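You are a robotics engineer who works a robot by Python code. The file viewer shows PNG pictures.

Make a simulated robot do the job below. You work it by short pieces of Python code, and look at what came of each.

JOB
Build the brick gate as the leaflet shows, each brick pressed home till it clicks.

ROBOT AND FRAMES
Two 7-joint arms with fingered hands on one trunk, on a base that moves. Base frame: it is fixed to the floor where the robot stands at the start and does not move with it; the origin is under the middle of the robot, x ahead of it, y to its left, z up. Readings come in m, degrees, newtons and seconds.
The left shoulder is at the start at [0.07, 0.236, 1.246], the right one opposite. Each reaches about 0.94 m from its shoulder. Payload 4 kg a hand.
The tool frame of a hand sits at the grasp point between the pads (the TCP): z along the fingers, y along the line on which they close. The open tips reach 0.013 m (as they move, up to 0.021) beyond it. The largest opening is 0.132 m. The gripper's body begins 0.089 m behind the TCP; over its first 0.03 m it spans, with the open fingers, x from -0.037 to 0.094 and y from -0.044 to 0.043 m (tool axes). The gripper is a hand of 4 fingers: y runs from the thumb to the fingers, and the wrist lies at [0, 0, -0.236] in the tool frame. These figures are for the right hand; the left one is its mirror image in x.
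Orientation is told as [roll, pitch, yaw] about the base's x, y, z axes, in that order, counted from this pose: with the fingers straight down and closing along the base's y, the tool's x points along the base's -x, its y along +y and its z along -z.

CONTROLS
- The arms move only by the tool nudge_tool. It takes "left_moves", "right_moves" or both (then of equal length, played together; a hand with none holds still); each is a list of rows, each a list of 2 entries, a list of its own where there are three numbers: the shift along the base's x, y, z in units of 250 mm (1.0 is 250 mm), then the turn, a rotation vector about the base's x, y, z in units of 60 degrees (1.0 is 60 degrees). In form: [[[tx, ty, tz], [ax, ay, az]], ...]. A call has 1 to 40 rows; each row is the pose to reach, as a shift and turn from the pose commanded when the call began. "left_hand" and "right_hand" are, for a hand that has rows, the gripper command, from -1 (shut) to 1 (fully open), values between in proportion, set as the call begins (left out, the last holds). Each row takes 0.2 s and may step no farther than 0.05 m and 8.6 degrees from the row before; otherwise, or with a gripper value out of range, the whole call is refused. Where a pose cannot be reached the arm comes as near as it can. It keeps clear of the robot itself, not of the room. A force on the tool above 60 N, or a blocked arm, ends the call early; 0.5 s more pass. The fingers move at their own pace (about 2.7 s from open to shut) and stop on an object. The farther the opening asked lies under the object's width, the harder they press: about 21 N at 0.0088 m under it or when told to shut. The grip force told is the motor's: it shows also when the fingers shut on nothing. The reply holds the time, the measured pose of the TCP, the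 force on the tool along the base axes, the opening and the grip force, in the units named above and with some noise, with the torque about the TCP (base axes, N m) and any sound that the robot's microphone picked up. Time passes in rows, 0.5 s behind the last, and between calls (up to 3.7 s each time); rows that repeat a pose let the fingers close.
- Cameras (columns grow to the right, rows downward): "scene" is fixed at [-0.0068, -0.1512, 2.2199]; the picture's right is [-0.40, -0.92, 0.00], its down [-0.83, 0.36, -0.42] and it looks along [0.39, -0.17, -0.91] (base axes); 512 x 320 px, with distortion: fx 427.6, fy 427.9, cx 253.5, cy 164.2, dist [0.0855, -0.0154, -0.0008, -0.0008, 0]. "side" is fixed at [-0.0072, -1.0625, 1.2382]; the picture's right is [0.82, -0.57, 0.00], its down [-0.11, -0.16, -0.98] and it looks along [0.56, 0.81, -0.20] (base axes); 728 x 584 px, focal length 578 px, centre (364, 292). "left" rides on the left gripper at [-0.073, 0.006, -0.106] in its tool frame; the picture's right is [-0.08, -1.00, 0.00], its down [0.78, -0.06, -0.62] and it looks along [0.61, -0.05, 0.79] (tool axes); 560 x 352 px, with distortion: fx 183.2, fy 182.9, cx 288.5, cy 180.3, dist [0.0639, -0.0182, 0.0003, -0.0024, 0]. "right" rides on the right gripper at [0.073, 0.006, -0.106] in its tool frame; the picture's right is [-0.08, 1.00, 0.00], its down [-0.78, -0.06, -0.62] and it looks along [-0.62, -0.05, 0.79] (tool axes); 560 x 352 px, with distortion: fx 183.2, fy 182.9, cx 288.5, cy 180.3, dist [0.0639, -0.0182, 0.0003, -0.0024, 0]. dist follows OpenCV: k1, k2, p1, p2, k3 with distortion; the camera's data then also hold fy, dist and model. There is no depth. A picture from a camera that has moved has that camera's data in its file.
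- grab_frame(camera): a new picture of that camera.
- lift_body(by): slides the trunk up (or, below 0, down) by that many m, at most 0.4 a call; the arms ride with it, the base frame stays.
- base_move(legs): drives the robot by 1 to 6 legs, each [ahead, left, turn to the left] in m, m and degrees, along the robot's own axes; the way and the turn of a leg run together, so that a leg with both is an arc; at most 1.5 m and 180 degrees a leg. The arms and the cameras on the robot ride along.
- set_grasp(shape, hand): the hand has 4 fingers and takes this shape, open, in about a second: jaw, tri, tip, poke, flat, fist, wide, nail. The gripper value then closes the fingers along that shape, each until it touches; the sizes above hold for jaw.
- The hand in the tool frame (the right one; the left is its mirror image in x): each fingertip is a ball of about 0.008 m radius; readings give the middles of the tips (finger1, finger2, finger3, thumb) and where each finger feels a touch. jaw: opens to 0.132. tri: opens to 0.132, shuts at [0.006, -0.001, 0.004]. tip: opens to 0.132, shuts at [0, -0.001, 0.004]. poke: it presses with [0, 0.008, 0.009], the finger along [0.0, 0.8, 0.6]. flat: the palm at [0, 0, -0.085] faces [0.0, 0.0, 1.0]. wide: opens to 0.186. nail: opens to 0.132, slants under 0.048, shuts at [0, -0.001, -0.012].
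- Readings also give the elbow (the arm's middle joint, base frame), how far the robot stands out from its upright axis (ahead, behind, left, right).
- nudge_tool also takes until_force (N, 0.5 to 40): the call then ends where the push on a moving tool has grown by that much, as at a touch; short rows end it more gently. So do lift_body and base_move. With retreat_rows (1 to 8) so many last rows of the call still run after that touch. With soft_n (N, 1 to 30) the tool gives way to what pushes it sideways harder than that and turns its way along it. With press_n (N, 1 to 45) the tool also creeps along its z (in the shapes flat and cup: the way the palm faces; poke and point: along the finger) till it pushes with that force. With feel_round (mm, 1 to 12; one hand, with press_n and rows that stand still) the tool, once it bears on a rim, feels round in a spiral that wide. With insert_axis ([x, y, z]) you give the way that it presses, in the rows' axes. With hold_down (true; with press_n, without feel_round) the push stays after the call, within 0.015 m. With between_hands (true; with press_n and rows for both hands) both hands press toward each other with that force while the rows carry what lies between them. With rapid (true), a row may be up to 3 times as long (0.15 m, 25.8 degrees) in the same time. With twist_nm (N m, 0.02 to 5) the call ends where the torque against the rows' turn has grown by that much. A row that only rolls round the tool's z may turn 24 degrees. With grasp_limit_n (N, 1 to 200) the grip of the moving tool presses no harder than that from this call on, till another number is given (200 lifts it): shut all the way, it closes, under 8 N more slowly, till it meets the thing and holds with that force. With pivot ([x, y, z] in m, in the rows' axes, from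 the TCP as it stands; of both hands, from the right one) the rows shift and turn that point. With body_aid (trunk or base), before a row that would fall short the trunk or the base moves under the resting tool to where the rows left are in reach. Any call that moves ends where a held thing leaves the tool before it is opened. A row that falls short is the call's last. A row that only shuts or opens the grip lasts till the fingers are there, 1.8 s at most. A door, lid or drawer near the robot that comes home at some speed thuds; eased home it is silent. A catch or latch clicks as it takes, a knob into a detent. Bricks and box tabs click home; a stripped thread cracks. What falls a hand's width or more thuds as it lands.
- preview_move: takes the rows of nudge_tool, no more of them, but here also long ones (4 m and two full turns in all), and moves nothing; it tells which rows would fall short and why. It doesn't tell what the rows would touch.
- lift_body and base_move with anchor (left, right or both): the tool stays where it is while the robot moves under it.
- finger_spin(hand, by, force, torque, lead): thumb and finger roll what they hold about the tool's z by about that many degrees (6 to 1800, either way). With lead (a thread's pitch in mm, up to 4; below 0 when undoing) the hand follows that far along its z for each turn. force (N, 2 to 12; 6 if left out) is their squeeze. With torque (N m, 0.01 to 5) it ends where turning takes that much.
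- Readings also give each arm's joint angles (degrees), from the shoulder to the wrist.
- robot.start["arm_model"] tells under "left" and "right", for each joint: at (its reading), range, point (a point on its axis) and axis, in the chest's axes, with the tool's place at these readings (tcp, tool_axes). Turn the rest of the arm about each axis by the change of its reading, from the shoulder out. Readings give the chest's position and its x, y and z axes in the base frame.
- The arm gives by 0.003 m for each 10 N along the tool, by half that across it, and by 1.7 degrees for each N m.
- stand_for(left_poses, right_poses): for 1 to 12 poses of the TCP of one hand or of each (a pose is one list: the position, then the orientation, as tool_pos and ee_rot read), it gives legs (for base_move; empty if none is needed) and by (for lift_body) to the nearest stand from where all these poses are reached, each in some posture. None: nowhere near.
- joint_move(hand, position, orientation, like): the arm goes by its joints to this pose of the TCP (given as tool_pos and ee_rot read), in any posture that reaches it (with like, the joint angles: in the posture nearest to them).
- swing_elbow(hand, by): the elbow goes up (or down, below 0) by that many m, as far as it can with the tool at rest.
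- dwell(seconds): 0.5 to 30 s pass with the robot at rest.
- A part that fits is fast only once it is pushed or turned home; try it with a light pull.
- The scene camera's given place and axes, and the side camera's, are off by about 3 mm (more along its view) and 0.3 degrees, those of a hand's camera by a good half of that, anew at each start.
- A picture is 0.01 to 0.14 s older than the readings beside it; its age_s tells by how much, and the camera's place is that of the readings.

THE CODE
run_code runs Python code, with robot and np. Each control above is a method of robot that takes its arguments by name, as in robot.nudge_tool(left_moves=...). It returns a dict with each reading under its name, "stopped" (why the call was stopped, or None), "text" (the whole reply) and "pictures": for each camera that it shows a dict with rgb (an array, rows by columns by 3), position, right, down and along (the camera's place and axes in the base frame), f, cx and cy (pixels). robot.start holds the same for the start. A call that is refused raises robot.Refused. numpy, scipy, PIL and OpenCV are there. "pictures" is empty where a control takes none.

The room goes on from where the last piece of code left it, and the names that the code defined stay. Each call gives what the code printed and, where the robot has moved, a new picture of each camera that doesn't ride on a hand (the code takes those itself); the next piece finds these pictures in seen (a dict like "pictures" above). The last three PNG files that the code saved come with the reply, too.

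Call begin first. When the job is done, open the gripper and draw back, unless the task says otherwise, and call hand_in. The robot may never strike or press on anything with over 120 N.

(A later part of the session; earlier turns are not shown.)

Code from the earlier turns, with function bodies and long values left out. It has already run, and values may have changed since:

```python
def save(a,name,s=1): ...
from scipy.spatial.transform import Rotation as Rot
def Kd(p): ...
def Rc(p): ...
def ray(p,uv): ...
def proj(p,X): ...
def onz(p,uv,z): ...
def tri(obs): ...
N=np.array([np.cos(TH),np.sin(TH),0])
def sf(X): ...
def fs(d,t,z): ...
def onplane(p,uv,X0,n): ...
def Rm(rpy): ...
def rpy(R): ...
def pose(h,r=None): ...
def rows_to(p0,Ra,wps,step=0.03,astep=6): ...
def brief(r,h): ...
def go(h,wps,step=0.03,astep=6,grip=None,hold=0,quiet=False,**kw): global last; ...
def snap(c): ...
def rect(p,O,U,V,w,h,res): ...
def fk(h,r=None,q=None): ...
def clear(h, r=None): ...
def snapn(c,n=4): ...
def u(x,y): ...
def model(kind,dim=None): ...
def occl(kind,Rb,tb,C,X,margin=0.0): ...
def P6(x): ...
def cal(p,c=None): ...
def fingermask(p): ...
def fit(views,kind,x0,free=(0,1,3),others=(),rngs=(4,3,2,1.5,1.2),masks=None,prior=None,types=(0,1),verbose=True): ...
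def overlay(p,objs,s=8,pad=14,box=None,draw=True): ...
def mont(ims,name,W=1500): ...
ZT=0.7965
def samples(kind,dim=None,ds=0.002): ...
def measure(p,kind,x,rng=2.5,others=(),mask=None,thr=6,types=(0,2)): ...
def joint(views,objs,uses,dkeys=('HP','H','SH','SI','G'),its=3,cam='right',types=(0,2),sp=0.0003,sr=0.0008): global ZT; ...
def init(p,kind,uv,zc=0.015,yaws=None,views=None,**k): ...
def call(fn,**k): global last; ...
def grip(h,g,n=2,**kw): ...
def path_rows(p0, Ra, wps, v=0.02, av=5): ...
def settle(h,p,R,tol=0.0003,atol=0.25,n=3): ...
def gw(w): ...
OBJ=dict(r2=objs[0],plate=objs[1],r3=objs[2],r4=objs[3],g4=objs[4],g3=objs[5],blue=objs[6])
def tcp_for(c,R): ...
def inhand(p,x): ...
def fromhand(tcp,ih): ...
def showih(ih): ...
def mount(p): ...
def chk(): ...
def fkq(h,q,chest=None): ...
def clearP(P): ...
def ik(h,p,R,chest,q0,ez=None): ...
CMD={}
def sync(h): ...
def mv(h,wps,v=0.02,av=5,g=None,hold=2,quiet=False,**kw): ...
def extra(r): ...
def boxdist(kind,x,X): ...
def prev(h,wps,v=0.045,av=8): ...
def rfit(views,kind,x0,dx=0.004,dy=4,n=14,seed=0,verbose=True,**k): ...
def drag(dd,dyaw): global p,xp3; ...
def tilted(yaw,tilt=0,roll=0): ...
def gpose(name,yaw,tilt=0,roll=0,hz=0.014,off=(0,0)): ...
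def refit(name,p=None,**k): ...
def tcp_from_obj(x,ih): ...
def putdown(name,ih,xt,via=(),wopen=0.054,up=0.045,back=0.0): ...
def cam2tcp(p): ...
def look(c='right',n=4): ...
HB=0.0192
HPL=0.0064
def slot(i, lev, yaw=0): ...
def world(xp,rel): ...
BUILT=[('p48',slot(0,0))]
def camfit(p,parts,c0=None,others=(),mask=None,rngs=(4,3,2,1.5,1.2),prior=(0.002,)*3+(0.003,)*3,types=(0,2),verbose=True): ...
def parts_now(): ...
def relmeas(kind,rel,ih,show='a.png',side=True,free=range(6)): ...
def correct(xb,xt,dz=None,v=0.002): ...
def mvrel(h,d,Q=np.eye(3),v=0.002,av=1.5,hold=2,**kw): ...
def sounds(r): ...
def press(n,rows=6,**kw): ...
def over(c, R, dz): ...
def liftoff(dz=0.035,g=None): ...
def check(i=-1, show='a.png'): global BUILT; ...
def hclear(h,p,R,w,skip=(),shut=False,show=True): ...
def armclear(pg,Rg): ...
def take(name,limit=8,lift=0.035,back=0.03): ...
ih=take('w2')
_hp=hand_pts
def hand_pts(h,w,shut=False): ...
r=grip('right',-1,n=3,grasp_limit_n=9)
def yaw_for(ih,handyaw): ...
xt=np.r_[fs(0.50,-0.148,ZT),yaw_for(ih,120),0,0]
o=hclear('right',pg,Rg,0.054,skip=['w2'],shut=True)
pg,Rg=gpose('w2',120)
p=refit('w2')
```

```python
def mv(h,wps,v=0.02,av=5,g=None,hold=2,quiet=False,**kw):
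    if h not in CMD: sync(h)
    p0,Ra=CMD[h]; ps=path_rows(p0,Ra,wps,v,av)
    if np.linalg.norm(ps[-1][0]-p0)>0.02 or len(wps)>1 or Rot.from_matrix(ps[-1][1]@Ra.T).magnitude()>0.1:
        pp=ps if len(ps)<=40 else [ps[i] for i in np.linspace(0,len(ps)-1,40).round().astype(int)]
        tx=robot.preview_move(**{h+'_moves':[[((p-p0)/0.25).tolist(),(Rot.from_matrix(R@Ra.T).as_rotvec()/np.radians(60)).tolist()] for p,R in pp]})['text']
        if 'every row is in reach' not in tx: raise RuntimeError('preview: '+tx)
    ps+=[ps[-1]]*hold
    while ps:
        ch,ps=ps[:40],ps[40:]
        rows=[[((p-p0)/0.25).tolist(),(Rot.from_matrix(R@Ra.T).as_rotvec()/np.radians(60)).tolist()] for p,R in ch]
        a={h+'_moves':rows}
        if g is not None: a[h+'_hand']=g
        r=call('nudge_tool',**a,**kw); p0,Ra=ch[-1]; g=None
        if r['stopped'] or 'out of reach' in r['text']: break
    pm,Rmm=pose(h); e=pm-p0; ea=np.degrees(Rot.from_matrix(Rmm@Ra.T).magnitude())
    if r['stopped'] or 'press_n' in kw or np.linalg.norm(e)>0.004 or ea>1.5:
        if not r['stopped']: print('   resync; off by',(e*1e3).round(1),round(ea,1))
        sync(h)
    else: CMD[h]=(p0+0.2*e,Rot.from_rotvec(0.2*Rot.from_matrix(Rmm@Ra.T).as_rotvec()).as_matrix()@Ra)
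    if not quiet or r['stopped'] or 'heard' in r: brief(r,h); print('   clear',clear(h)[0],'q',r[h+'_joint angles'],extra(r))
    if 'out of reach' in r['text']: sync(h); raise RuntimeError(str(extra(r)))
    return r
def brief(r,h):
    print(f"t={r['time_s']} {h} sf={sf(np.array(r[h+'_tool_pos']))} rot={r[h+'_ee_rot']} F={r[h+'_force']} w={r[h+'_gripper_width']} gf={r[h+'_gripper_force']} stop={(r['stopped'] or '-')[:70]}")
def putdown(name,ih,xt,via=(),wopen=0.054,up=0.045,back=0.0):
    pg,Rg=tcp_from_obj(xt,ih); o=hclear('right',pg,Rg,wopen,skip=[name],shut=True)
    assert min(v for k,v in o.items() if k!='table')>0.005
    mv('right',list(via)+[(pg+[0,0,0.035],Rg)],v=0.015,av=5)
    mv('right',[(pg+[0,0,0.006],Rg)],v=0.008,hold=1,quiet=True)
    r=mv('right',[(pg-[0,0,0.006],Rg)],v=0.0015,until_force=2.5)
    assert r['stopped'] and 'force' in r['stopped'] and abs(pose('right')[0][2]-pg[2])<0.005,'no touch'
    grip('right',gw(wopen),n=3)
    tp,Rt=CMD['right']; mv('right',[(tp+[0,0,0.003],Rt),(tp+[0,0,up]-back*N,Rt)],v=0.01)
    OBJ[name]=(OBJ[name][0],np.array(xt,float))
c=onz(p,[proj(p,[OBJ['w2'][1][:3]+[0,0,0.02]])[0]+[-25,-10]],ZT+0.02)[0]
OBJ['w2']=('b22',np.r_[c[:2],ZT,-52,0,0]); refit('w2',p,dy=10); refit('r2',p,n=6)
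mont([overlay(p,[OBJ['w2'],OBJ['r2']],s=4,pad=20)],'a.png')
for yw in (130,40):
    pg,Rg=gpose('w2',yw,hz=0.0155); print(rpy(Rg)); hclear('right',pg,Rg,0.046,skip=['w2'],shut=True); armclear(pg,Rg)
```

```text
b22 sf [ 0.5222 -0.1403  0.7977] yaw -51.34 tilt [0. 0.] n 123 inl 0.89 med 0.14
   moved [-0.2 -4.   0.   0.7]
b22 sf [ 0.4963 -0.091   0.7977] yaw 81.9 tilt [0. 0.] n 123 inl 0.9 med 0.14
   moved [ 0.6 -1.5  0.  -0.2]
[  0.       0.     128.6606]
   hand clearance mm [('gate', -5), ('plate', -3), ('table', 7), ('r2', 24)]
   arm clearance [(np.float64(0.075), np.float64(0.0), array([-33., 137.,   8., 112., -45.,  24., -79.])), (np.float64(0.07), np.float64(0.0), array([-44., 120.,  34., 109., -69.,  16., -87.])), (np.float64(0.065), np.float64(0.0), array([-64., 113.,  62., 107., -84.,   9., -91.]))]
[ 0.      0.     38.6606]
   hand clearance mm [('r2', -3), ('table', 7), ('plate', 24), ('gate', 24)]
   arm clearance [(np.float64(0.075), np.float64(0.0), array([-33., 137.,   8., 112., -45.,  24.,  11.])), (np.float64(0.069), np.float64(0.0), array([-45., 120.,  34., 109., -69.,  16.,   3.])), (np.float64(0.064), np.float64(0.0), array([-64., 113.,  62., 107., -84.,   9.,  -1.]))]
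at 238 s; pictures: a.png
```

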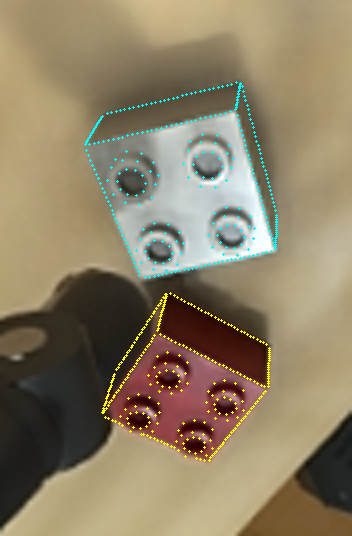

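```python
for yw in (-51,218):
    pg,Rg=gpose('w2',yw,hz=0.0155); print(rpy(Rg)); hclear('right',pg,Rg,0.046,skip=['w2'],shut=True)
def center(name,hz_tcp=0.020,off=(0,0),n=2):
    # trim the open hand around a standing part: part origin at tool (offx,-0.5mm,hz_tcp)
    for i in range(n):
        p=refit(name,n=3,dx=0.002,dy=2); kind,x=OBJ[name]; tp,Rt=p['tcp']; tp=(2*tp+p['read'][0])/3 
        Rb,tb=P6(x); yw=x[3]+90*np.round((rpy(Rt)[2]-x[3])/90); Rg=tilted(yw)
        want=tb+Rb@[off[0],off[1],hz_tcp]-Rg@[0.0002,-0.0005,0]; d=want-p['tcp'][0]; d[2]=want[2]-(tp[2]+CMD['right'][0][2])/2
        a=np.degrees(Rot.from_matrix(Rg@Rt.T).as_rotvec()); print('   center shift',(d*1e3).round(1),a.round(1))
        if np.abs(d).max()<0.0007 and abs(a[2])<0.6: break
        mvrel('right',d,Rot.from_rotvec(np.radians([0,0,a[2]])).as_matrix(),quiet=True)
def pickv(name,yaw,hz_tcp=0.020,off=(0,0),w=0.048,via=(),lift=0.04):
    pg,Rg=gpose(name,yaw,hz=hz_tcp-0.0043,off=off); o=hclear('right',pg,Rg,w,skip=[name],shut=True); assert min(v for k,v in o.items() if k!='table')>0.004
    mv('right',list(via)+[(pg+[0,0,0.04],Rg)],av=7,g=gw(w))
    refit(name,n=10,dx=0.004); pg,Rg=gpose(name,yaw,hz=hz_tcp-0.0043,off=off)
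    r=mv('right',[(pg,Rg)],v=0.006,until_force=4,quiet=True); assert not r['stopped']
    center(name,hz_tcp,off)
    r=grip('right',-1,n=4,grasp_limit_n=200); brief(r,'right'); print('   ',r.get('right_touch'))
    p=refit(name,n=3,dx=0.002,dy=2); ih=inhand(p,OBJ[name][1]); showih(ih)
    mont([overlay(p,[OBJ[name]],s=5,pad=40)],'b.png')
    mvrel('right',[0,0,lift],v=0.01,quiet=True); return ih
```

```text
[  0.       0.     -51.3394]
   hand clearance mm [('table', 7), ('r1', 11), ('plate', 19), ('gate', 19)]
[   0.        0.     -141.3394]
   hand clearance mm [('r2', -1), ('table', 7), ('r1', 18), ('plate', 22)]
at 238 s; pictures: none, as the robot has not moved
```

```python
tp,Rt=CMD['right']
ih=pickv('w2',-51,via=[(fs(0.505,-0.145,0.885),tilted(100)),(fs(0.51,-0.14,0.885),tilted(20))],lift=0.045)
def relyaw(ih,handyaw=None):
    xp=OBJ['plate'][1]; y=yaw_for(ih,xp[3] if handyaw is None else handyaw)-xp[3]; return 90*np.round(y/90)
def bring(kind,rel,ih,via=(),dz=0.012,zs=None):
    xt=world(OBJ['plate'][1],rel); pg,Rg=tcp_from_obj(xt,ih); Rg=tilted(rpy(Rg)[2]) if abs(rpy(Rg)[:2]).max()<1.0 else Rg
    o=hclear('right',pg+[0,0,0.002],Rg,0.03,skip=['plate'],shut=True); armclear(pg+[0,0,0.03],Rg)
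    tp,Rt=CMD['right']; zs=zs or max(tp[2],pg[2]+0.03)
    mv('right',[(np.r_[tp[:2],zs],Rt)]+list(via)+[(np.r_[pg[:2],zs],Rg)],v=0.015,av=7,quiet=True)
    mv('right',[(pg+[0,0,dz],Rg)],v=0.006)
del OBJ['w2']
rel=slot(-32,HPL,relyaw(ih)); print(rel)
bring('b22',rel,ih,via=[(fs(0.51,-0.19,0.87),tilted(30))],zs=0.87)
xa,xb,xt,q=relmeas('b22',rel,ih)
```

```text
hand clearance mm [('table', 7), ('r1', 11), ('plate', 19), ('gate', 19)]
t=243.9 right sf=[ 0.523  -0.1382  0.8569] rot=[0.5, 0.3, -51.4] F=[0.2, -0.4, -0.1] w=0.0491 gf=0.1 stop=-
   clear 0.064 q [-34.8, 123.3, 28.8, 110.3, -69.6, 21.5, 93.5] {}
b22 sf [ 0.5222 -0.1374  0.7977] yaw -51.18 tilt [0. 0.] n 124 inl 0.94 med 0.15
   moved [0.4 2.9 0.  0.2]
b22 sf [ 0.5223 -0.1369  0.7977] yaw -51.04 tilt [0. 0.] n 121 inl 0.93 med 0.17
   moved [0.1 0.5 0.  0.1]
   center shift [-1.3 -1.2  0.9] [-0.6  0.3  0.2]
b22 sf [ 0.5234 -0.137   0.7977] yaw -51.0 tilt [0. 0.] n 113 inl 0.98 med 0.15
   moved [ 1.1 -0.2  0.   0. ]
   center shift [ 0.2 -1.2 -0.3] [-0.5  0.3  0.3]
t=250.9 right sf=[ 0.5225 -0.1385  0.8189] rot=[0.1, 0.2, -50.8] F=[0.1, -0.8, -0.6] w=0.027 gf=21.2 stop=-
    [None, [-0.0001, 0.0163, 0.0041], None, [0.0002, -0.0155, 0.0023]]
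b22 sf [ 0.5238 -0.1364  0.7977] yaw -51.1 tilt [0. 0.] n 112 inl 0.93 med 0.16
   moved [ 0.4  0.5  0.  -0.1]
  in hand mm [ 0.22  0.69 18.32] euler [ 0.11 -0.14  0.33]
[-0.032   0.      0.0064 -0.    ]
   hand clearance mm [('gate', 3), ('table', 14), ('r3', 72), ('r4', 107)]
   arm clearance [(np.float64(0.079), np.float64(0.0), array([-18., 130., -10., 101., -50.,  31., -56.])), (np.float64(0.078), np.float64(0.0), array([-21., 112.,  12.,  97., -77.,  20., -66.])), (np.float64(0.078), np.float64(0.01), array([-27., 107.,  23.,  95., -84.,  15., -68.]))]
t=259.9 right sf=[ 0.504  -0.2875  0.8327] rot=[0.1, 0.2, 81.5] F=[-0.3, 0.3, -0.8] w=0.027 gf=21.4 stop=-
   clear 0.086 q [-19.6, 120.9, -1.3, 100.1, -61.8, 24.2, -60.1] {'right_touch': [None, [0.0002, 0.016, 0.0054], None, [-0.0005, -0.0145, 0.0034]]}
  camfit right [-0.62  0.66 -0.76 -0.46 -0.78  0.26] n 389 inl 0.94 med 0.17
   hand cam  off mm (along,across,up) [ 0.4  -0.71  9.59] yaw 0.09 tilt [0.11 0.08]
  camfit side [-0.07 -0.16 -0.2   0.01 -0.    0.  ] n 364 inl 0.84 med 0.17
   two cams  off mm (along,across,up) [ 0.46 -1.25  9.39] yaw -0.62 tilt [-1.79  0.25]
at 260 s; pictures: scene, side, b.png, a.png
```

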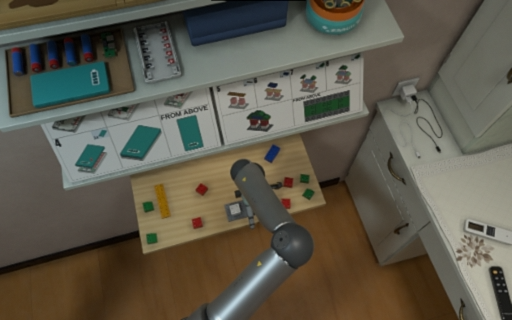

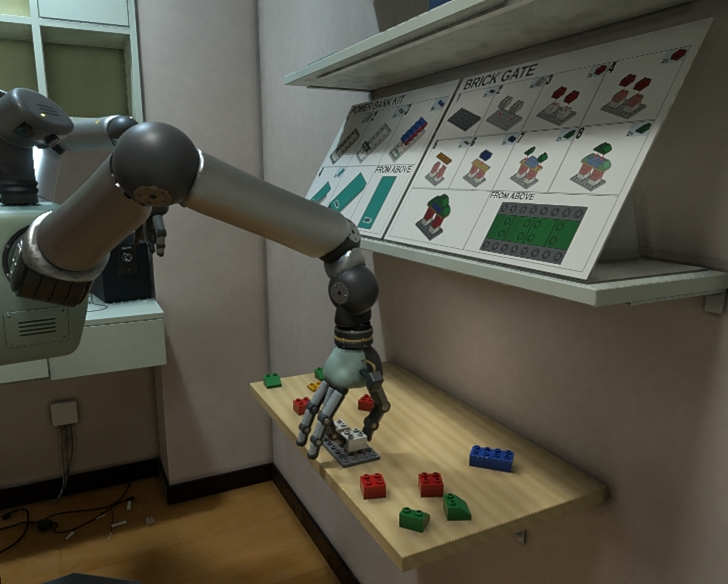

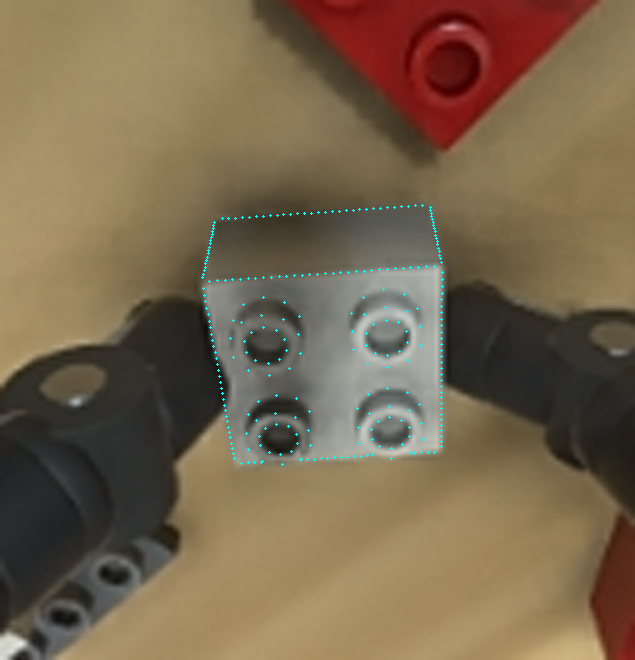

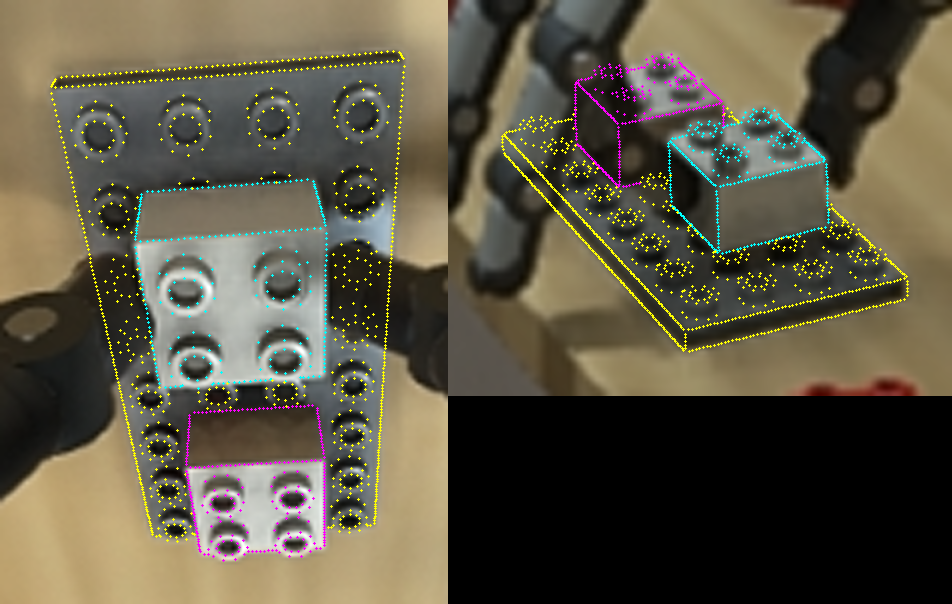

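```python
def offs(x,xt): return np.r_[P6(OBJ['plate'][1])[0].T@(x[:3]-xt[:3])*1e3,(x[3]-xt[3]+180)%360-180]
def blend(xa,xb,xt):
    a,b=offs(xa,xt),offs(xb,xt); return np.array([0.25*a[0]+0.75*b[0],0.6*a[1]+0.4*b[1],b[2],0.5*(a[3]+b[3])])
def align(kind,rel,ih,dz=6.0,n=4,tol=0.35,ytol=0.6,gain=0.85,side=True):
    Rp=P6(OBJ['plate'][1])[0]
    for i in range(n+1):
        xa,xb,xt,q=relmeas(kind,rel,ih,free=(0,1,2,3),side=side); o=blend(xa,xb,xt); print('  => off',o.round(2))
        if (np.abs(o[:2]).max()<tol and abs(o[3])<ytol and abs(o[2]-dz)<1.0) or i==n: return o
        d=Rp@np.r_[-o[:2]*gain,dz-o[2]]*1e-3
        mvrel('right',d,Rot.from_euler('z',-o[3]*gain,degrees=True).as_matrix(),hold=3,quiet=True)
o=align('b22',rel,ih)
r=mvrel('right',[0,0,-0.007],v=0.0008,until_force=4)
xa,xb,xt,q=relmeas('b22',rel,ih,free=(0,1,2,3))
```

```text
camfit right [-0.63  0.66 -0.76 -0.47 -0.71  0.28] n 389 inl 0.94 med 0.17
   hand cam  off mm (along,across,up) [ 0.4  -0.71  9.59] yaw 0.1 tilt [0.11 0.08]
  camfit side [-0.08 -0.17 -0.2   0.01 -0.01  0.  ] n 364 inl 0.84 med 0.18
   two cams  off mm (along,across,up) [ 0.47 -0.68  9.49] yaw 0.04 tilt [0.11 0.08]
  => off [ 0.45 -0.7   9.49  0.07]
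  camfit right [-1.78  0.85  0.04 -1.   -2.02  0.38] n 411 inl 0.94 med 0.16
   hand cam  off mm (along,across,up) [-0.25 -0.25  6.21] yaw 0.24 tilt [0.15 0.2 ]
  camfit side [ 0.05 -0.12 -0.21  0.    0.   -0.  ] n 331 inl 0.83 med 0.19
   two cams  off mm (along,across,up) [-0.17 -0.27  6.07] yaw 0.27 tilt [0.15 0.2 ]
  => off [-0.19 -0.26  6.07  0.26]
t=263.9 right sf=[ 0.5043 -0.2891  0.8253] rot=[0.1, 0.2, 81.5] F=[0.1, 1.0, 1.2] w=0.0271 gf=20.7 stop=stopped in row 10 (right hand): the force on the tool changed by as mu
   clear 0.087 q [-20.4, 120.5, -1.3, 100.1, -61.3, 23.6, -60.1] {'right_touch': [None, [0.0002, 0.0159, 0.0054], None, [-0.0001, -0.0153, 0.0033]]}
  camfit right [ 0.86  1.12 -0.19 -1.19  1.6   0.03] n 382 inl 0.96 med 0.16
   hand cam  off mm (along,across,up) [0.02 0.33 3.01] yaw 0.11 tilt [0.22 0.17]
  camfit side [-0.17 -0.   -0.13  0.    0.   -0.  ] n 318 inl 0.82 med 0.18
   two cams  off mm (along,across,up) [-0.23  0.31  3.39] yaw 0.4 tilt [0.22 0.17]
at 264 s; pictures: scene, side, a.png
```

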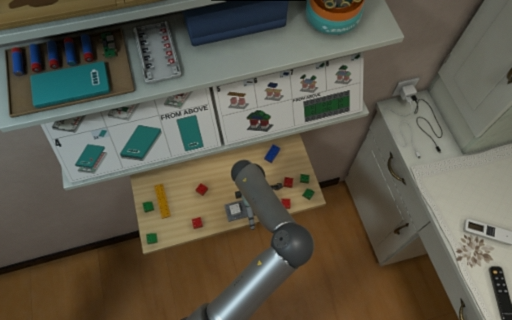

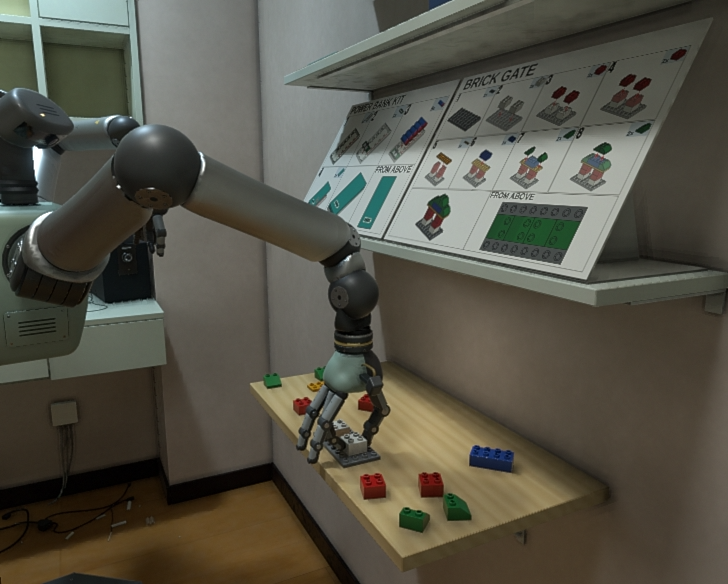

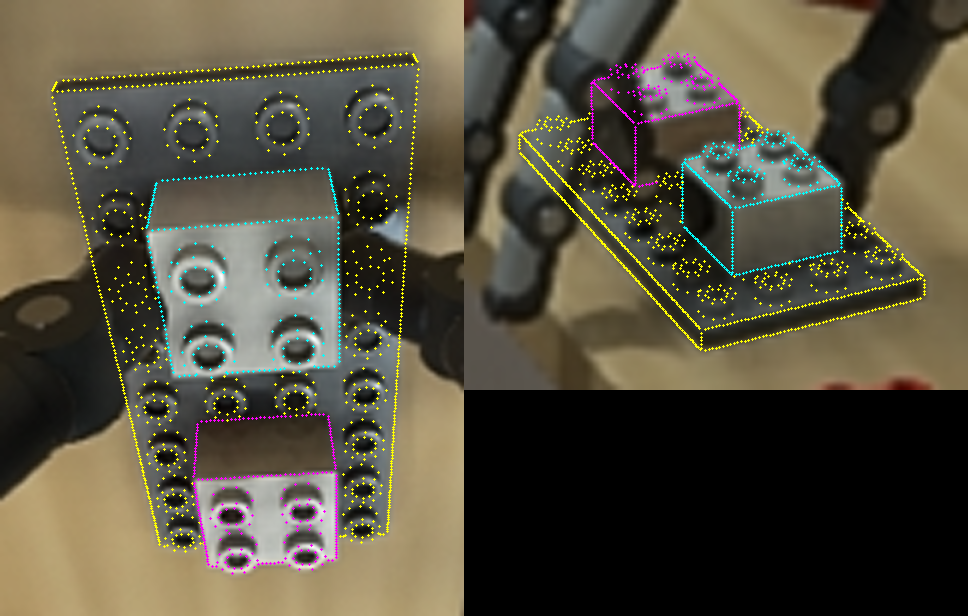

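```python
def unload(Fto=1.5):
    for i in range(3):
        r=call('dwell',seconds=0.5); F=r['right_mean force'][2]
        if F<Fto+1.5: break
        call('nudge_tool',right_moves=[[[0,0,(F-Fto)*0.00048*s/0.25],[0,0,0]] for s in (0.33,0.66,1,1)])
    sync('right'); print('   unloaded F',r['right_mean force'])
def release(w=0.046,up=0.033):
    unload(); r=grip('right',gw(w),n=3); sync('right'); mvrel('right',[0,0,up],v=0.006,quiet=True)
AX=[0,-0.10,-1]
def toppress(c,F=24,rows=10,axis=AX,yaw=None):
    Rv=tilted(OBJ['plate'][1][3] if yaw is None else yaw,0,0)
    over(c,Rv,0.013); r=grip('right',-1,n=3); over(c,Rv,0.006)
    r=mvrel('right',[0,0,-0.012],v=0.0012,until_force=3); assert r['stopped']
    return press(F,rows=rows,insert_axis=list(np.array(axis)/np.linalg.norm(axis)))
r=press(10,rows=8)
xa,xb,xt,q=relmeas('b22',rel,ih,free=(0,1,2,3),show=None)
assert offs(xb,xt)[2]<2.8
release(); BUILT.append(('b22',rel))
def topof(rel,h=0.0192,off=(0,0)): 
    x=world(OBJ['plate'][1],rel); return x[:3]+P6(OBJ['plate'][1])[0]@[off[0],off[1],h+0.0041]
r=toppress(topof(rel))
liftoff(0.03); grip('right',gw(0.05),n=2); check();
```

```text
t=265.7 right sf=[ 0.5044 -0.289   0.8245] rot=[0.0, 0.5, 81.5] F=[-2.1, 0.0, 10.3] w=0.0279 gf=21.4 stop=-
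    [-0.59, -0.49, 7.87] [-0.02, -0.01, 0.03] {'right_touch': [None, [0.0001, 0.017, 0.004], None, [0.0006, -0.0161, 0.0047]]} SOUND []
  camfit right [ 0.02  0.06 -0.13 -0.23  0.42  0.43] n 392 inl 0.94 med 0.16
   hand cam  off mm (along,across,up) [0.96 0.25 1.04] yaw 0.29 tilt [-0.    0.31]
  camfit side [-0.25 -0.01 -0.12 -0.01 -0.01 -0.01] n 339 inl 0.82 med 0.18
   two cams  off mm (along,across,up) [0.15 0.24 2.27] yaw 0.31 tilt [-0.    0.31]
   unloaded F [-0.29, 0.73, 2.61]
  camfit right [ 0.11  0.1  -0.33 -1.36  2.01 -0.15] n 479 inl 0.85 med 0.18
  over: shift [-1.6 -0.4 -0.5]
  camfit right [ 0.48  0.02 -0.32 -1.29  1.03  2.27] n 379 inl 0.85 med 0.2
  over: shift [ 0.4  0.2 -6.9]
t=278.8 right sf=[ 0.5023 -0.2886  0.8463] rot=[-0.3, -0.2, 81.5] F=[0.1, 0.8, 0.4] w=0.0001 gf=21.3 stop=stopped in row 7 (right hand): the force on the tool changed by as muc
   clear 0.087 q [-16.7, 121.1, -2.4, 100.6, -62.8, 25.1, -60.7] {}
t=281.0 right sf=[ 0.5054 -0.2898  0.8425] rot=[-1.0, 0.0, 81.5] F=[-0.5, -0.8, 24.0] w=0.0001 gf=21.3 stop=-
    [0.01, -1.97, 18.89] [-0.05, -0.13, 0.01] {'heard': 'click'} SOUND ['heard: click']
t=283.7 right sf=[ 0.503  -0.2912  0.8712] rot=[-0.2, -0.1, 81.5] F=[0.4, -0.3, 0.1] w=0.0001 gf=21.3 stop=-
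   clear 0.082 q [-14.1, 122.8, -2.9, 100.0, -64.7, 27.8, -61.7] {}
  camfit right [ 0.19  0.2   0.69 -1.01  0.74  0.92] n 490 inl 0.96 med 0.16
   hand cam  off mm (along,across,up) [ 0.17  0.07 -0.34] yaw 0.21 tilt [ 0.06 -0.06]
  camfit side [-0.14 -0.14 -0.22  0.   -0.    0.  ] n 419 inl 0.89 med 0.17
   two cams  off mm (along,across,up) [ 0.18 -0.27  0.08] yaw -0.09 tilt [-1.13 -0.64]
at 285 s; pictures: scene, side, a.png
```

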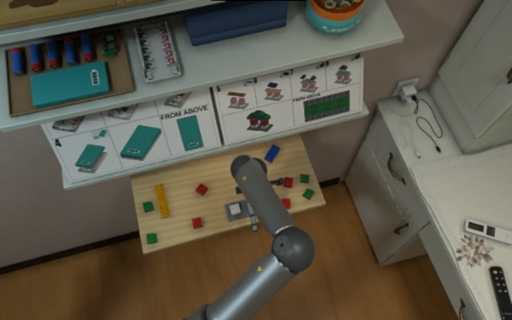

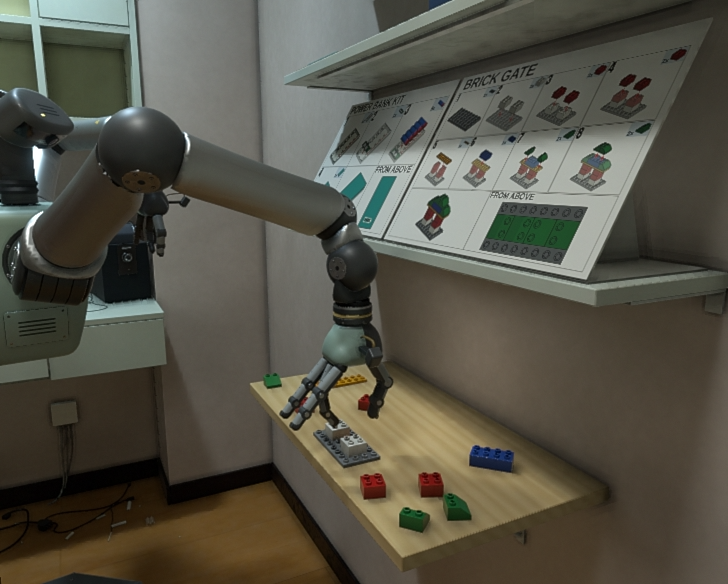

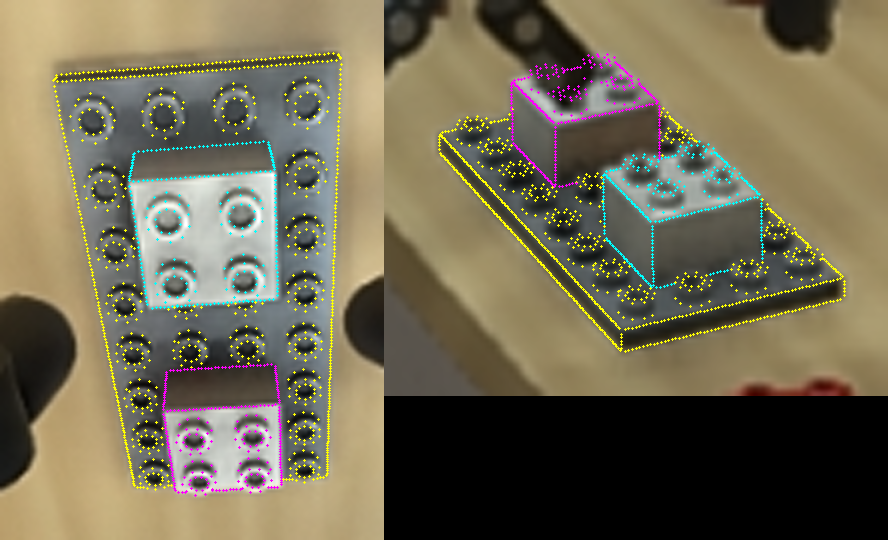

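```python
def seat(kind,rel,ih,F=10,side=True):
    o=align(kind,rel,ih,side=side); assert np.abs(o[:2]).max()<0.8 and abs(o[3])<1.2
    r=mvrel('right',[0,0,-0.008],v=0.0008,until_force=4); assert r['stopped']
    r=press(F,rows=8,insert_axis=list(np.array(AX)/np.linalg.norm(AX)))
    xa,xb,xt,q=relmeas(kind,rel,ih,free=(0,1,2,3),side=side); return offs(xb,xt),r
ih=pickv('r2',82,hz_tcp=0.019,via=[(fs(0.50,-0.2,0.88),tilted(82))],lift=0.05); del OBJ['r2']
rel=slot(32,HPL+HB,relyaw(ih)); bring('b22',rel,ih)
o,r=seat('b22',rel,ih,F=12); print(o)
```

```text
hand clearance mm [('table', 6), ('r1', 50), ('orange', 76), ('gate', 83)]
t=288.2 right sf=[ 0.4939 -0.0895  0.8549] rot=[0.9, 0.2, 82.0] F=[-0.5, 0.2, -0.1] w=0.0477 gf=0.1 stop=-
   clear 0.089 q [-30.1, 133.1, 21.2, 119.4, -57.7, 24.0, -26.4] {}
b22 sf [ 0.4955 -0.0894  0.7977] yaw 82.04 tilt [0. 0.] n 126 inl 0.9 med 0.17
   moved [-0.6  1.7  0.   0.1]
b22 sf [ 0.4963 -0.0907  0.7977] yaw 82.01 tilt [0. 0.] n 118 inl 0.93 med 0.15
   moved [ 0.6 -1.4  0.  -0. ]
   center shift [ 1.9 -0.2  1.2] [ 0.  -0.9  0. ]
b22 sf [ 0.4961 -0.09    0.7977] yaw 82.3 tilt [0. 0.] n 117 inl 0.86 med 0.2
   moved [-0.1  0.7  0.   0.3]
   center shift [ 0.4 -0.  -0.1] [ 0.1 -0.9  0.3]
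t=294.2 right sf=[ 0.4936 -0.0896  0.8174] rot=[0.9, 0.2, 82.0] F=[0.4, 0.4, 0.0] w=0.0273 gf=21.1 stop=-
    [None, [0.0, 0.0172, 0.0051], None, [-0.0007, -0.0136, 0.0031]]
b22 sf [ 0.4975 -0.0892  0.7977] yaw 82.49 tilt [0. 0.] n 47 inl 0.79 med 0.25
   moved [1.5 0.6 0.  0.2]
  in hand mm [-0.76 -2.71 17.48] euler [ 0.89 -0.16 -0.48]
   hand clearance mm [('gate', 4), ('table', 32), ('r1', 97), ('r3', 131)]
   arm clearance [(np.float64(0.078), np.float64(0.0), array([-18., 129.,   0., 108., -58.,  29., -48.])), (np.float64(0.078), np.float64(0.0), array([-26., 113.,  24., 104., -81.,  19., -55.])), (np.float64(0.078), np.float64(0.01), array([-29., 111.,  29., 104., -84.,  17., -56.]))]
t=300.8 right sf=[ 0.5021 -0.2243  0.8525] rot=[0.4, 0.0, 80.5] F=[0.6, -0.4, 0.4] w=0.0273 gf=21.1 stop=-
   clear 0.086 q [-19.4, 123.6, 4.6, 108.1, -62.8, 24.5, -49.3] {'right_touch': [None, [-0.0001, 0.0168, 0.0042], None, [-0.0001, -0.0142, 0.0032]]}
  camfit right [-0.54  0.53 -0.84 -1.94  1.4  -0.24] n 377 inl 0.83 med 0.19
   hand cam  off mm (along,across,up) [-0.43 -0.1  10.47] yaw -1.05 tilt [-0.55 -0.39]
  camfit side [-0.16 -0.12 -0.16 -0.01 -0.01 -0.01] n 518 inl 0.88 med 0.15
   two cams  off mm (along,across,up) [-1.03 -0.11 11.42] yaw -1.23 tilt [-0.55 -0.39]
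  => off [-0.88 -0.1  11.42 -1.14]
  camfit right [ 0.56 -0.73  0.1  -1.08  3.07  0.44] n 343 inl 0.81 med 0.21
   hand cam  off mm (along,across,up) [ 1.1  -0.84  4.3 ] yaw 1.36 tilt [-0.85 -0.25]
  camfit side [-0.15 -0.12 -0.17 -0.01 -0.01 -0.01] n 503 inl 0.86 med 0.16
   two cams  off mm (along,across,up) [ 0.7  -1.12  5.1 ] yaw 2.31 tilt [-0.85 -0.25]
  => off [ 0.8  -0.95  5.1   1.84]
  camfit right [-0.54 -1.   -0.45 -1.3   1.7  -0.22] n 367 inl 0.82 med 0.21
   hand cam  off mm (along,across,up) [1.06 0.6  5.45] yaw -0.6 tilt [-0.68 -0.33]
  camfit side [-0.15 -0.12 -0.17 -0.01 -0.01 -0.01] n 507 inl 0.88 med 0.16
   two cams  off mm (along,across,up) [0.43 0.55 6.58] yaw -0.8 tilt [-0.68 -0.33]
  => off [ 0.58  0.58  6.58 -0.7 ]
  camfit right [-0.64  0.14  0.34 -2.06  1.13  1.17] n 359 inl 0.82 med 0.22
   hand cam  off mm (along,across,up) [0.09 0.07 5.23] yaw 0.85 tilt [-0.62 -0.25]
  camfit side [-0.14 -0.12 -0.17 -0.01 -0.01 -0.01] n 501 inl 0.87 med 0.16
   two cams  off mm (along,across,up) [-0.23  0.38  5.87] yaw 0.18 tilt [-0.62 -0.25]
  => off [-0.15  0.2   5.87  0.52]
t=306.9 right sf=[ 0.5015 -0.2253  0.8453] rot=[0.1, -0.1, 80.9] F=[-0.2, 0.2, 1.3] w=0.0274 gf=21.0 stop=stopped in row 7 (right hand): the force on the tool changed by as muc
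   clear 0.088 q [-20.1, 123.2, 4.5, 108.3, -62.1, 23.6, -49.4] {'right_touch': [None, [0.0, 0.017, 0.0044], None, [-0.0006, -0.0154, 0.0024]]}
t=308.6 right sf=[ 0.5009 -0.2259  0.8437] rot=[-0.1, 0.0, 80.9] F=[-2.1, -0.5, 12.5] w=0.0281 gf=21.4 stop=-
    [-1.38, -0.05, 9.99] [-0.04, 0.04, 0.0] {'right_touch': [None, [0.0003, 0.0174, 0.0036], None, [0.0005, -0.0156, 0.003]]} SOUND []
  camfit right [-0.14 -0.46  0.35 -0.73  2.14  0.85] n 318 inl 0.8 med 0.23
   hand cam  off mm (along,across,up) [ 0.22 -0.65  2.  ] yaw 1.17 tilt [-0.77 -0.21]
  camfit side [-0.12 -0.1  -0.14 -0.01 -0.01 -0.01] n 495 inl 0.87 med 0.16
   two cams  off mm (along,across,up) [-0.99 -0.39  4.19] yaw -0.04 tilt [-0.77 -0.21]
[-0.9913 -0.3897  4.1902 -0.0409]
at 309 s; pictures: scene, side, b.png, a.png
```

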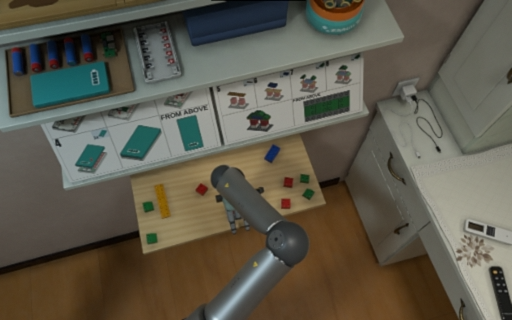

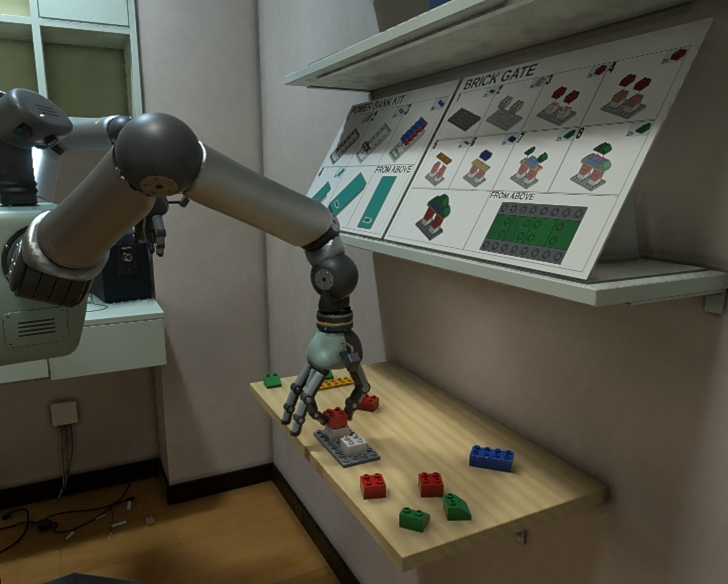

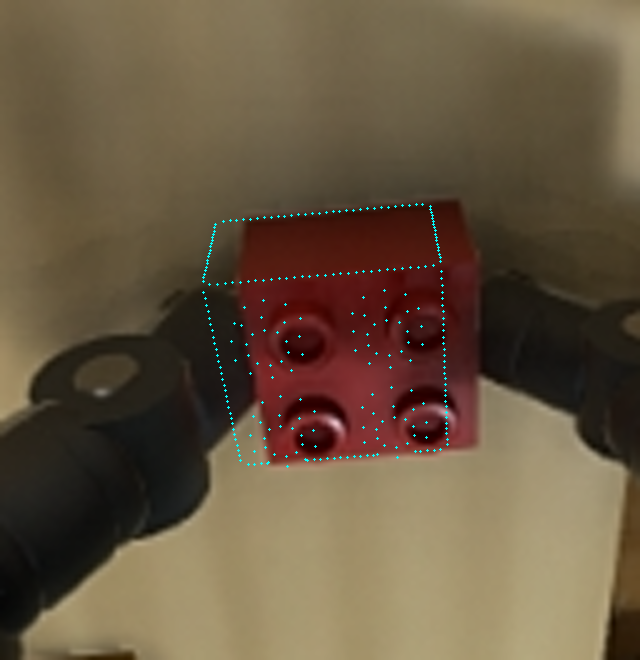

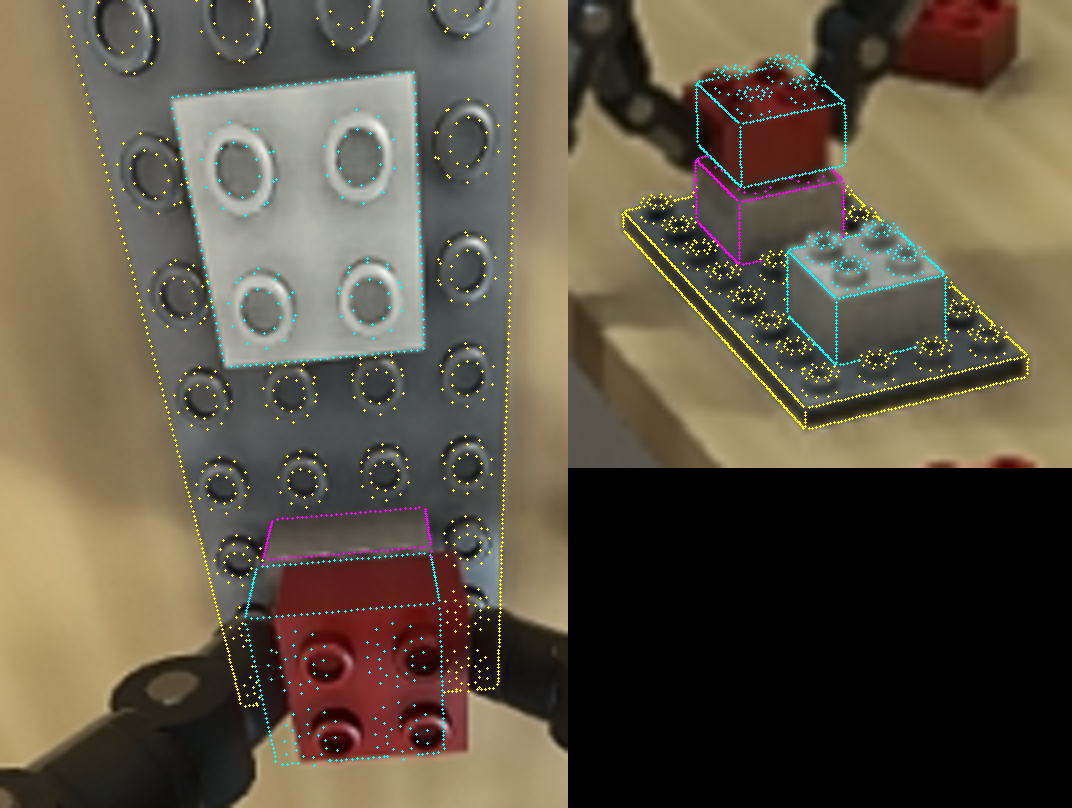

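```python
unload(); mvrel('right',[0,0,0.008],v=0.002)
def refit_inhand(kind,ih,minn=60):
    p=look(); x=fromhand(p['tcp'],ih); y=rfit([p],kind,x,dx=0.005,dy=2,n=24); y,n=fit([p],kind,y,rngs=(1.2,),masks=[fingermask(p)],verbose=False)
    ih2=inhand(p,y); showih(ih2); mont([overlay(p,[(kind,y)],s=5,pad=30)],'b.png'); assert n>=minn,n
    return ih2
ih=refit_inhand('b22',ih)
o=align('b22',rel,ih)
```

```text
unloaded F [-0.1, 0.56, 2.74]
t=312.4 right sf=[ 0.4996 -0.2274  0.8519] rot=[0.0, -0.1, 80.9] F=[0.7, -0.3, 0.1] w=0.028 gf=20.7 stop=-
   clear 0.087 q [-19.1, 123.5, 4.3, 108.4, -62.7, 24.3, -49.6] {'right_touch': [None, [0.0002, 0.0166, 0.0045], None, [-0.0003, -0.0148, 0.0027]]}
b22 sf [ 0.5019 -0.2264  0.8332] yaw 80.55 tilt [ 0.12 -0.75] n 110 inl 0.78 med 0.15
  in hand mm [-0.88  1.   17.5 ] euler [ 0.89 -0.17  0.28]
  camfit right [ 1.57  0.34  0.82 -2.73  3.08  0.56] n 370 inl 0.84 med 0.2
   hand cam  off mm (along,across,up) [-0.26  4.47  9.68] yaw -0.58 tilt [-0.57 -0.41]
  camfit side [-0.27 -0.21 -0.15 -0.   -0.01 -0.01] n 501 inl 0.91 med 0.12
   two cams  off mm (along,across,up) [-0.62  4.49 10.25] yaw -0.64 tilt [-0.57 -0.41]
  => off [-0.53  4.47 10.25 -0.61]
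  camfit right [-0.06  0.22  0.6  -2.21  2.22  0.2 ] n 341 inl 0.82 med 0.22
   hand cam  off mm (along,across,up) [-0.04  0.15  4.66] yaw -0.15 tilt [-0.47 -0.33]
  camfit side [-0.27 -0.23 -0.17 -0.   -0.01 -0.01] n 480 inl 0.89 med 0.15
   two cams  off mm (along,across,up) [-0.48  0.2   5.44] yaw -0.25 tilt [-0.47 -0.33]
  => off [-0.37  0.17  5.44 -0.2 ]
  camfit right [ 0.44  1.62  0.41 -2.99  2.64 -0.21] n 354 inl 0.82 med 0.19
   hand cam  off mm (along,across,up) [-0.32  0.09  5.68] yaw -0.08 tilt [-0.47 -0.48]
  camfit side [-0.25 -0.22 -0.17 -0.   -0.01 -0.  ] n 482 inl 0.89 med 0.15
   two cams  off mm (along,across,up) [-0.72  0.16  6.36] yaw -0.13 tilt [-0.47 -0.48]
  => off [-0.62  0.12  6.36 -0.11]
  camfit right [-0.36  0.3   0.78 -1.68  0.24  1.38] n 349 inl 0.78 med 0.22
   hand cam  off mm (along,across,up) [ 0.41 -0.01  5.7 ] yaw 0.29 tilt [-0.56 -0.35]
  camfit side [-0.26 -0.23 -0.18 -0.01 -0.01 -0.01] n 483 inl 0.89 med 0.15
   two cams  off mm (along,across,up) [-0.12  0.08  6.6 ] yaw 0.4 tilt [-0.56 -0.35]
  => off [0.01 0.03 6.6  0.35]
at 316 s; pictures: scene, side, b.png, a.png
```

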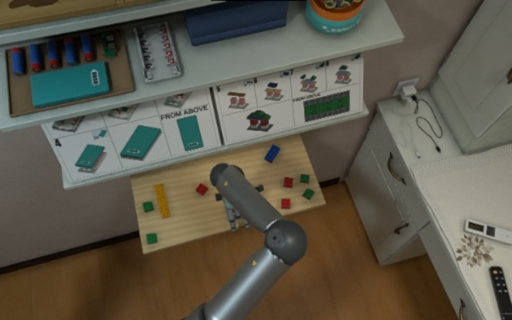

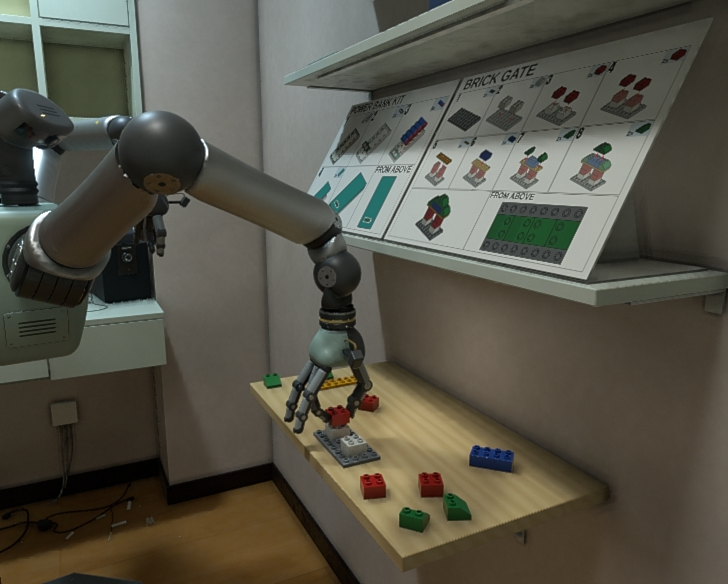

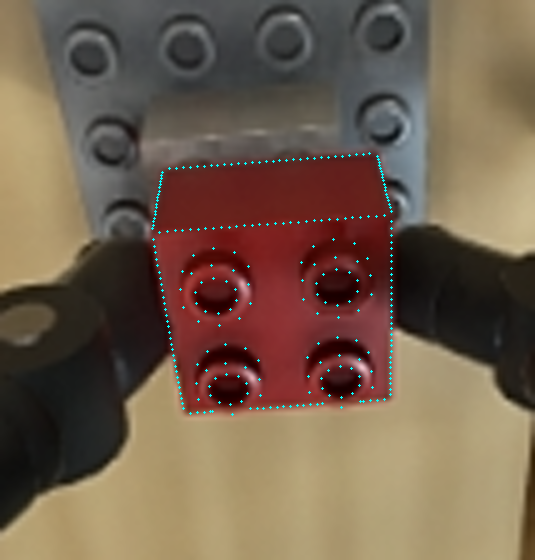

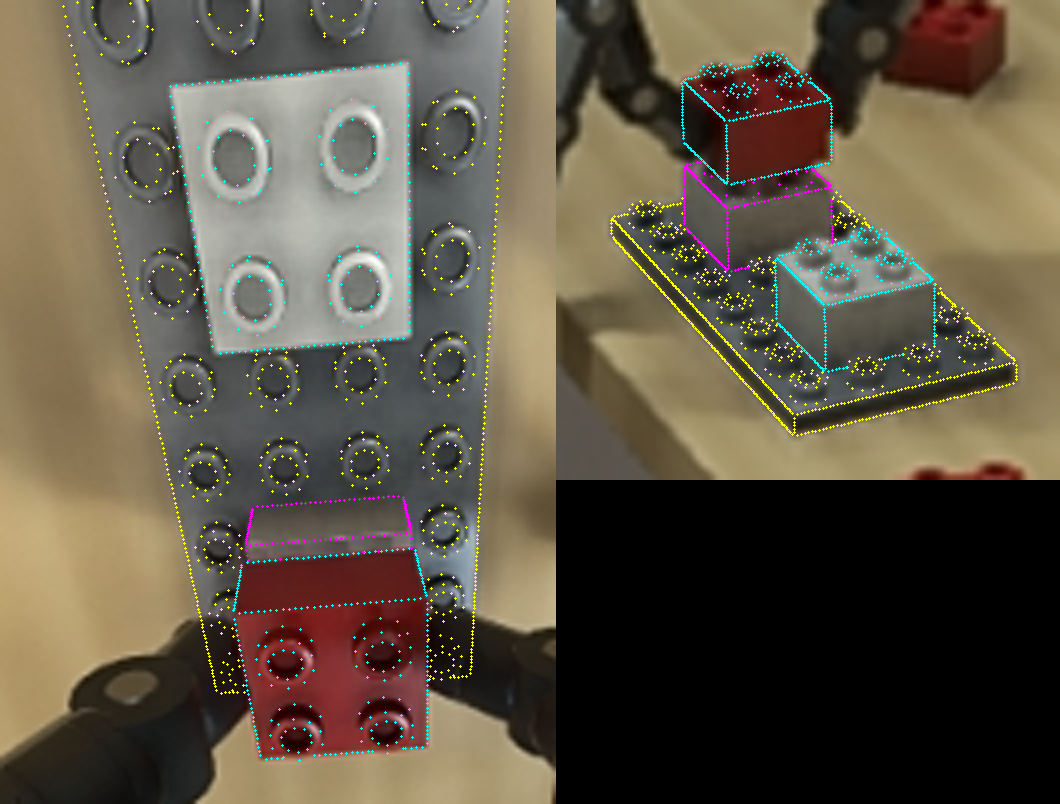

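```python
AXN=list(np.array(AX)/np.linalg.norm(AX))
r=mvrel('right',[0,0,-0.008],v=0.0008,until_force=4); assert r['stopped']
r=press(10,rows=6,insert_axis=AXN)
xa,xb,xt,q=relmeas('b22',rel,ih,free=(0,1,2,3)); o=offs(xb,xt)
if o[2]<3.2 and 'heard' not in r:
    r=press(20,rows=8,insert_axis=AXN)
    xa,xb,xt,q=relmeas('b22',rel,ih,free=(0,1,2,3))
```

```text
t=318.1 right sf=[ 0.5041 -0.2248  0.8462] rot=[0.3, -0.1, 81.5] F=[0.1, -0.8, -0.2] w=0.0274 gf=20.9 stop=stopped in row 8 (right hand): the force on the tool changed by as muc
   clear 0.084 q [-21.2, 123.8, 5.1, 107.6, -61.6, 24.1, -49.7] {'right_touch': [None, [0.0005, 0.017, 0.0038], None, [-0.0003, -0.0149, 0.0029]]}
t=319.4 right sf=[ 0.5047 -0.2256  0.8415] rot=[0.2, -0.1, 81.5] F=[-0.6, 1.1, 9.6] w=0.0274 gf=20.5 stop=-
    [-0.36, 0.72, 7.81] [0.03, 0.06, 0.01] {'right_touch': [None, [-0.0002, 0.017, 0.0047], None, [0.0004, -0.0161, 0.0032]]} SOUND []
  camfit right [ 0.01  1.09 -0.01 -1.71 -0.29  1.03] n 326 inl 0.76 med 0.24
   hand cam  off mm (along,across,up) [0.49 0.14 1.1 ] yaw 0.12 tilt [-0.78 -0.41]
  camfit side [ 0.19  0.17 -0.11 -0.    0.   -0.  ] n 469 inl 0.85 med 0.18
   two cams  off mm (along,across,up) [-0.4   0.07  2.69] yaw -0.12 tilt [-0.78 -0.41]
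t=321.2 right sf=[ 0.5068 -0.2257  0.8398] rot=[0.2, 0.0, 81.5] F=[-1.8, 1.7, 19.4] w=0.0292 gf=20.9 stop=-
    [-1.1, 1.3, 16.27] [0.04, 0.13, 0.0] {'right_touch': [None, [0.0005, 0.0179, 0.0038], None, [0.0002, -0.0138, 0.0026]], 'heard': 'click'} SOUND ['heard: click']
  camfit right [-0.01  0.28 -0.61 -2.04  2.48 -0.42] n 326 inl 0.78 med 0.25
   hand cam  off mm (along,across,up) [ 1.96 -0.63 -3.18] yaw -0.18 tilt [-0.77 -0.3 ]
  camfit side [ 0.18  0.17 -0.09 -0.    0.   -0.  ] n 474 inl 0.84 med 0.17
   two cams  off mm (along,across,up) [-0.23 -0.16 -0.11] yaw -0.25 tilt [-0.77 -0.3 ]
at 321 s; pictures: scene, side, a.png
```

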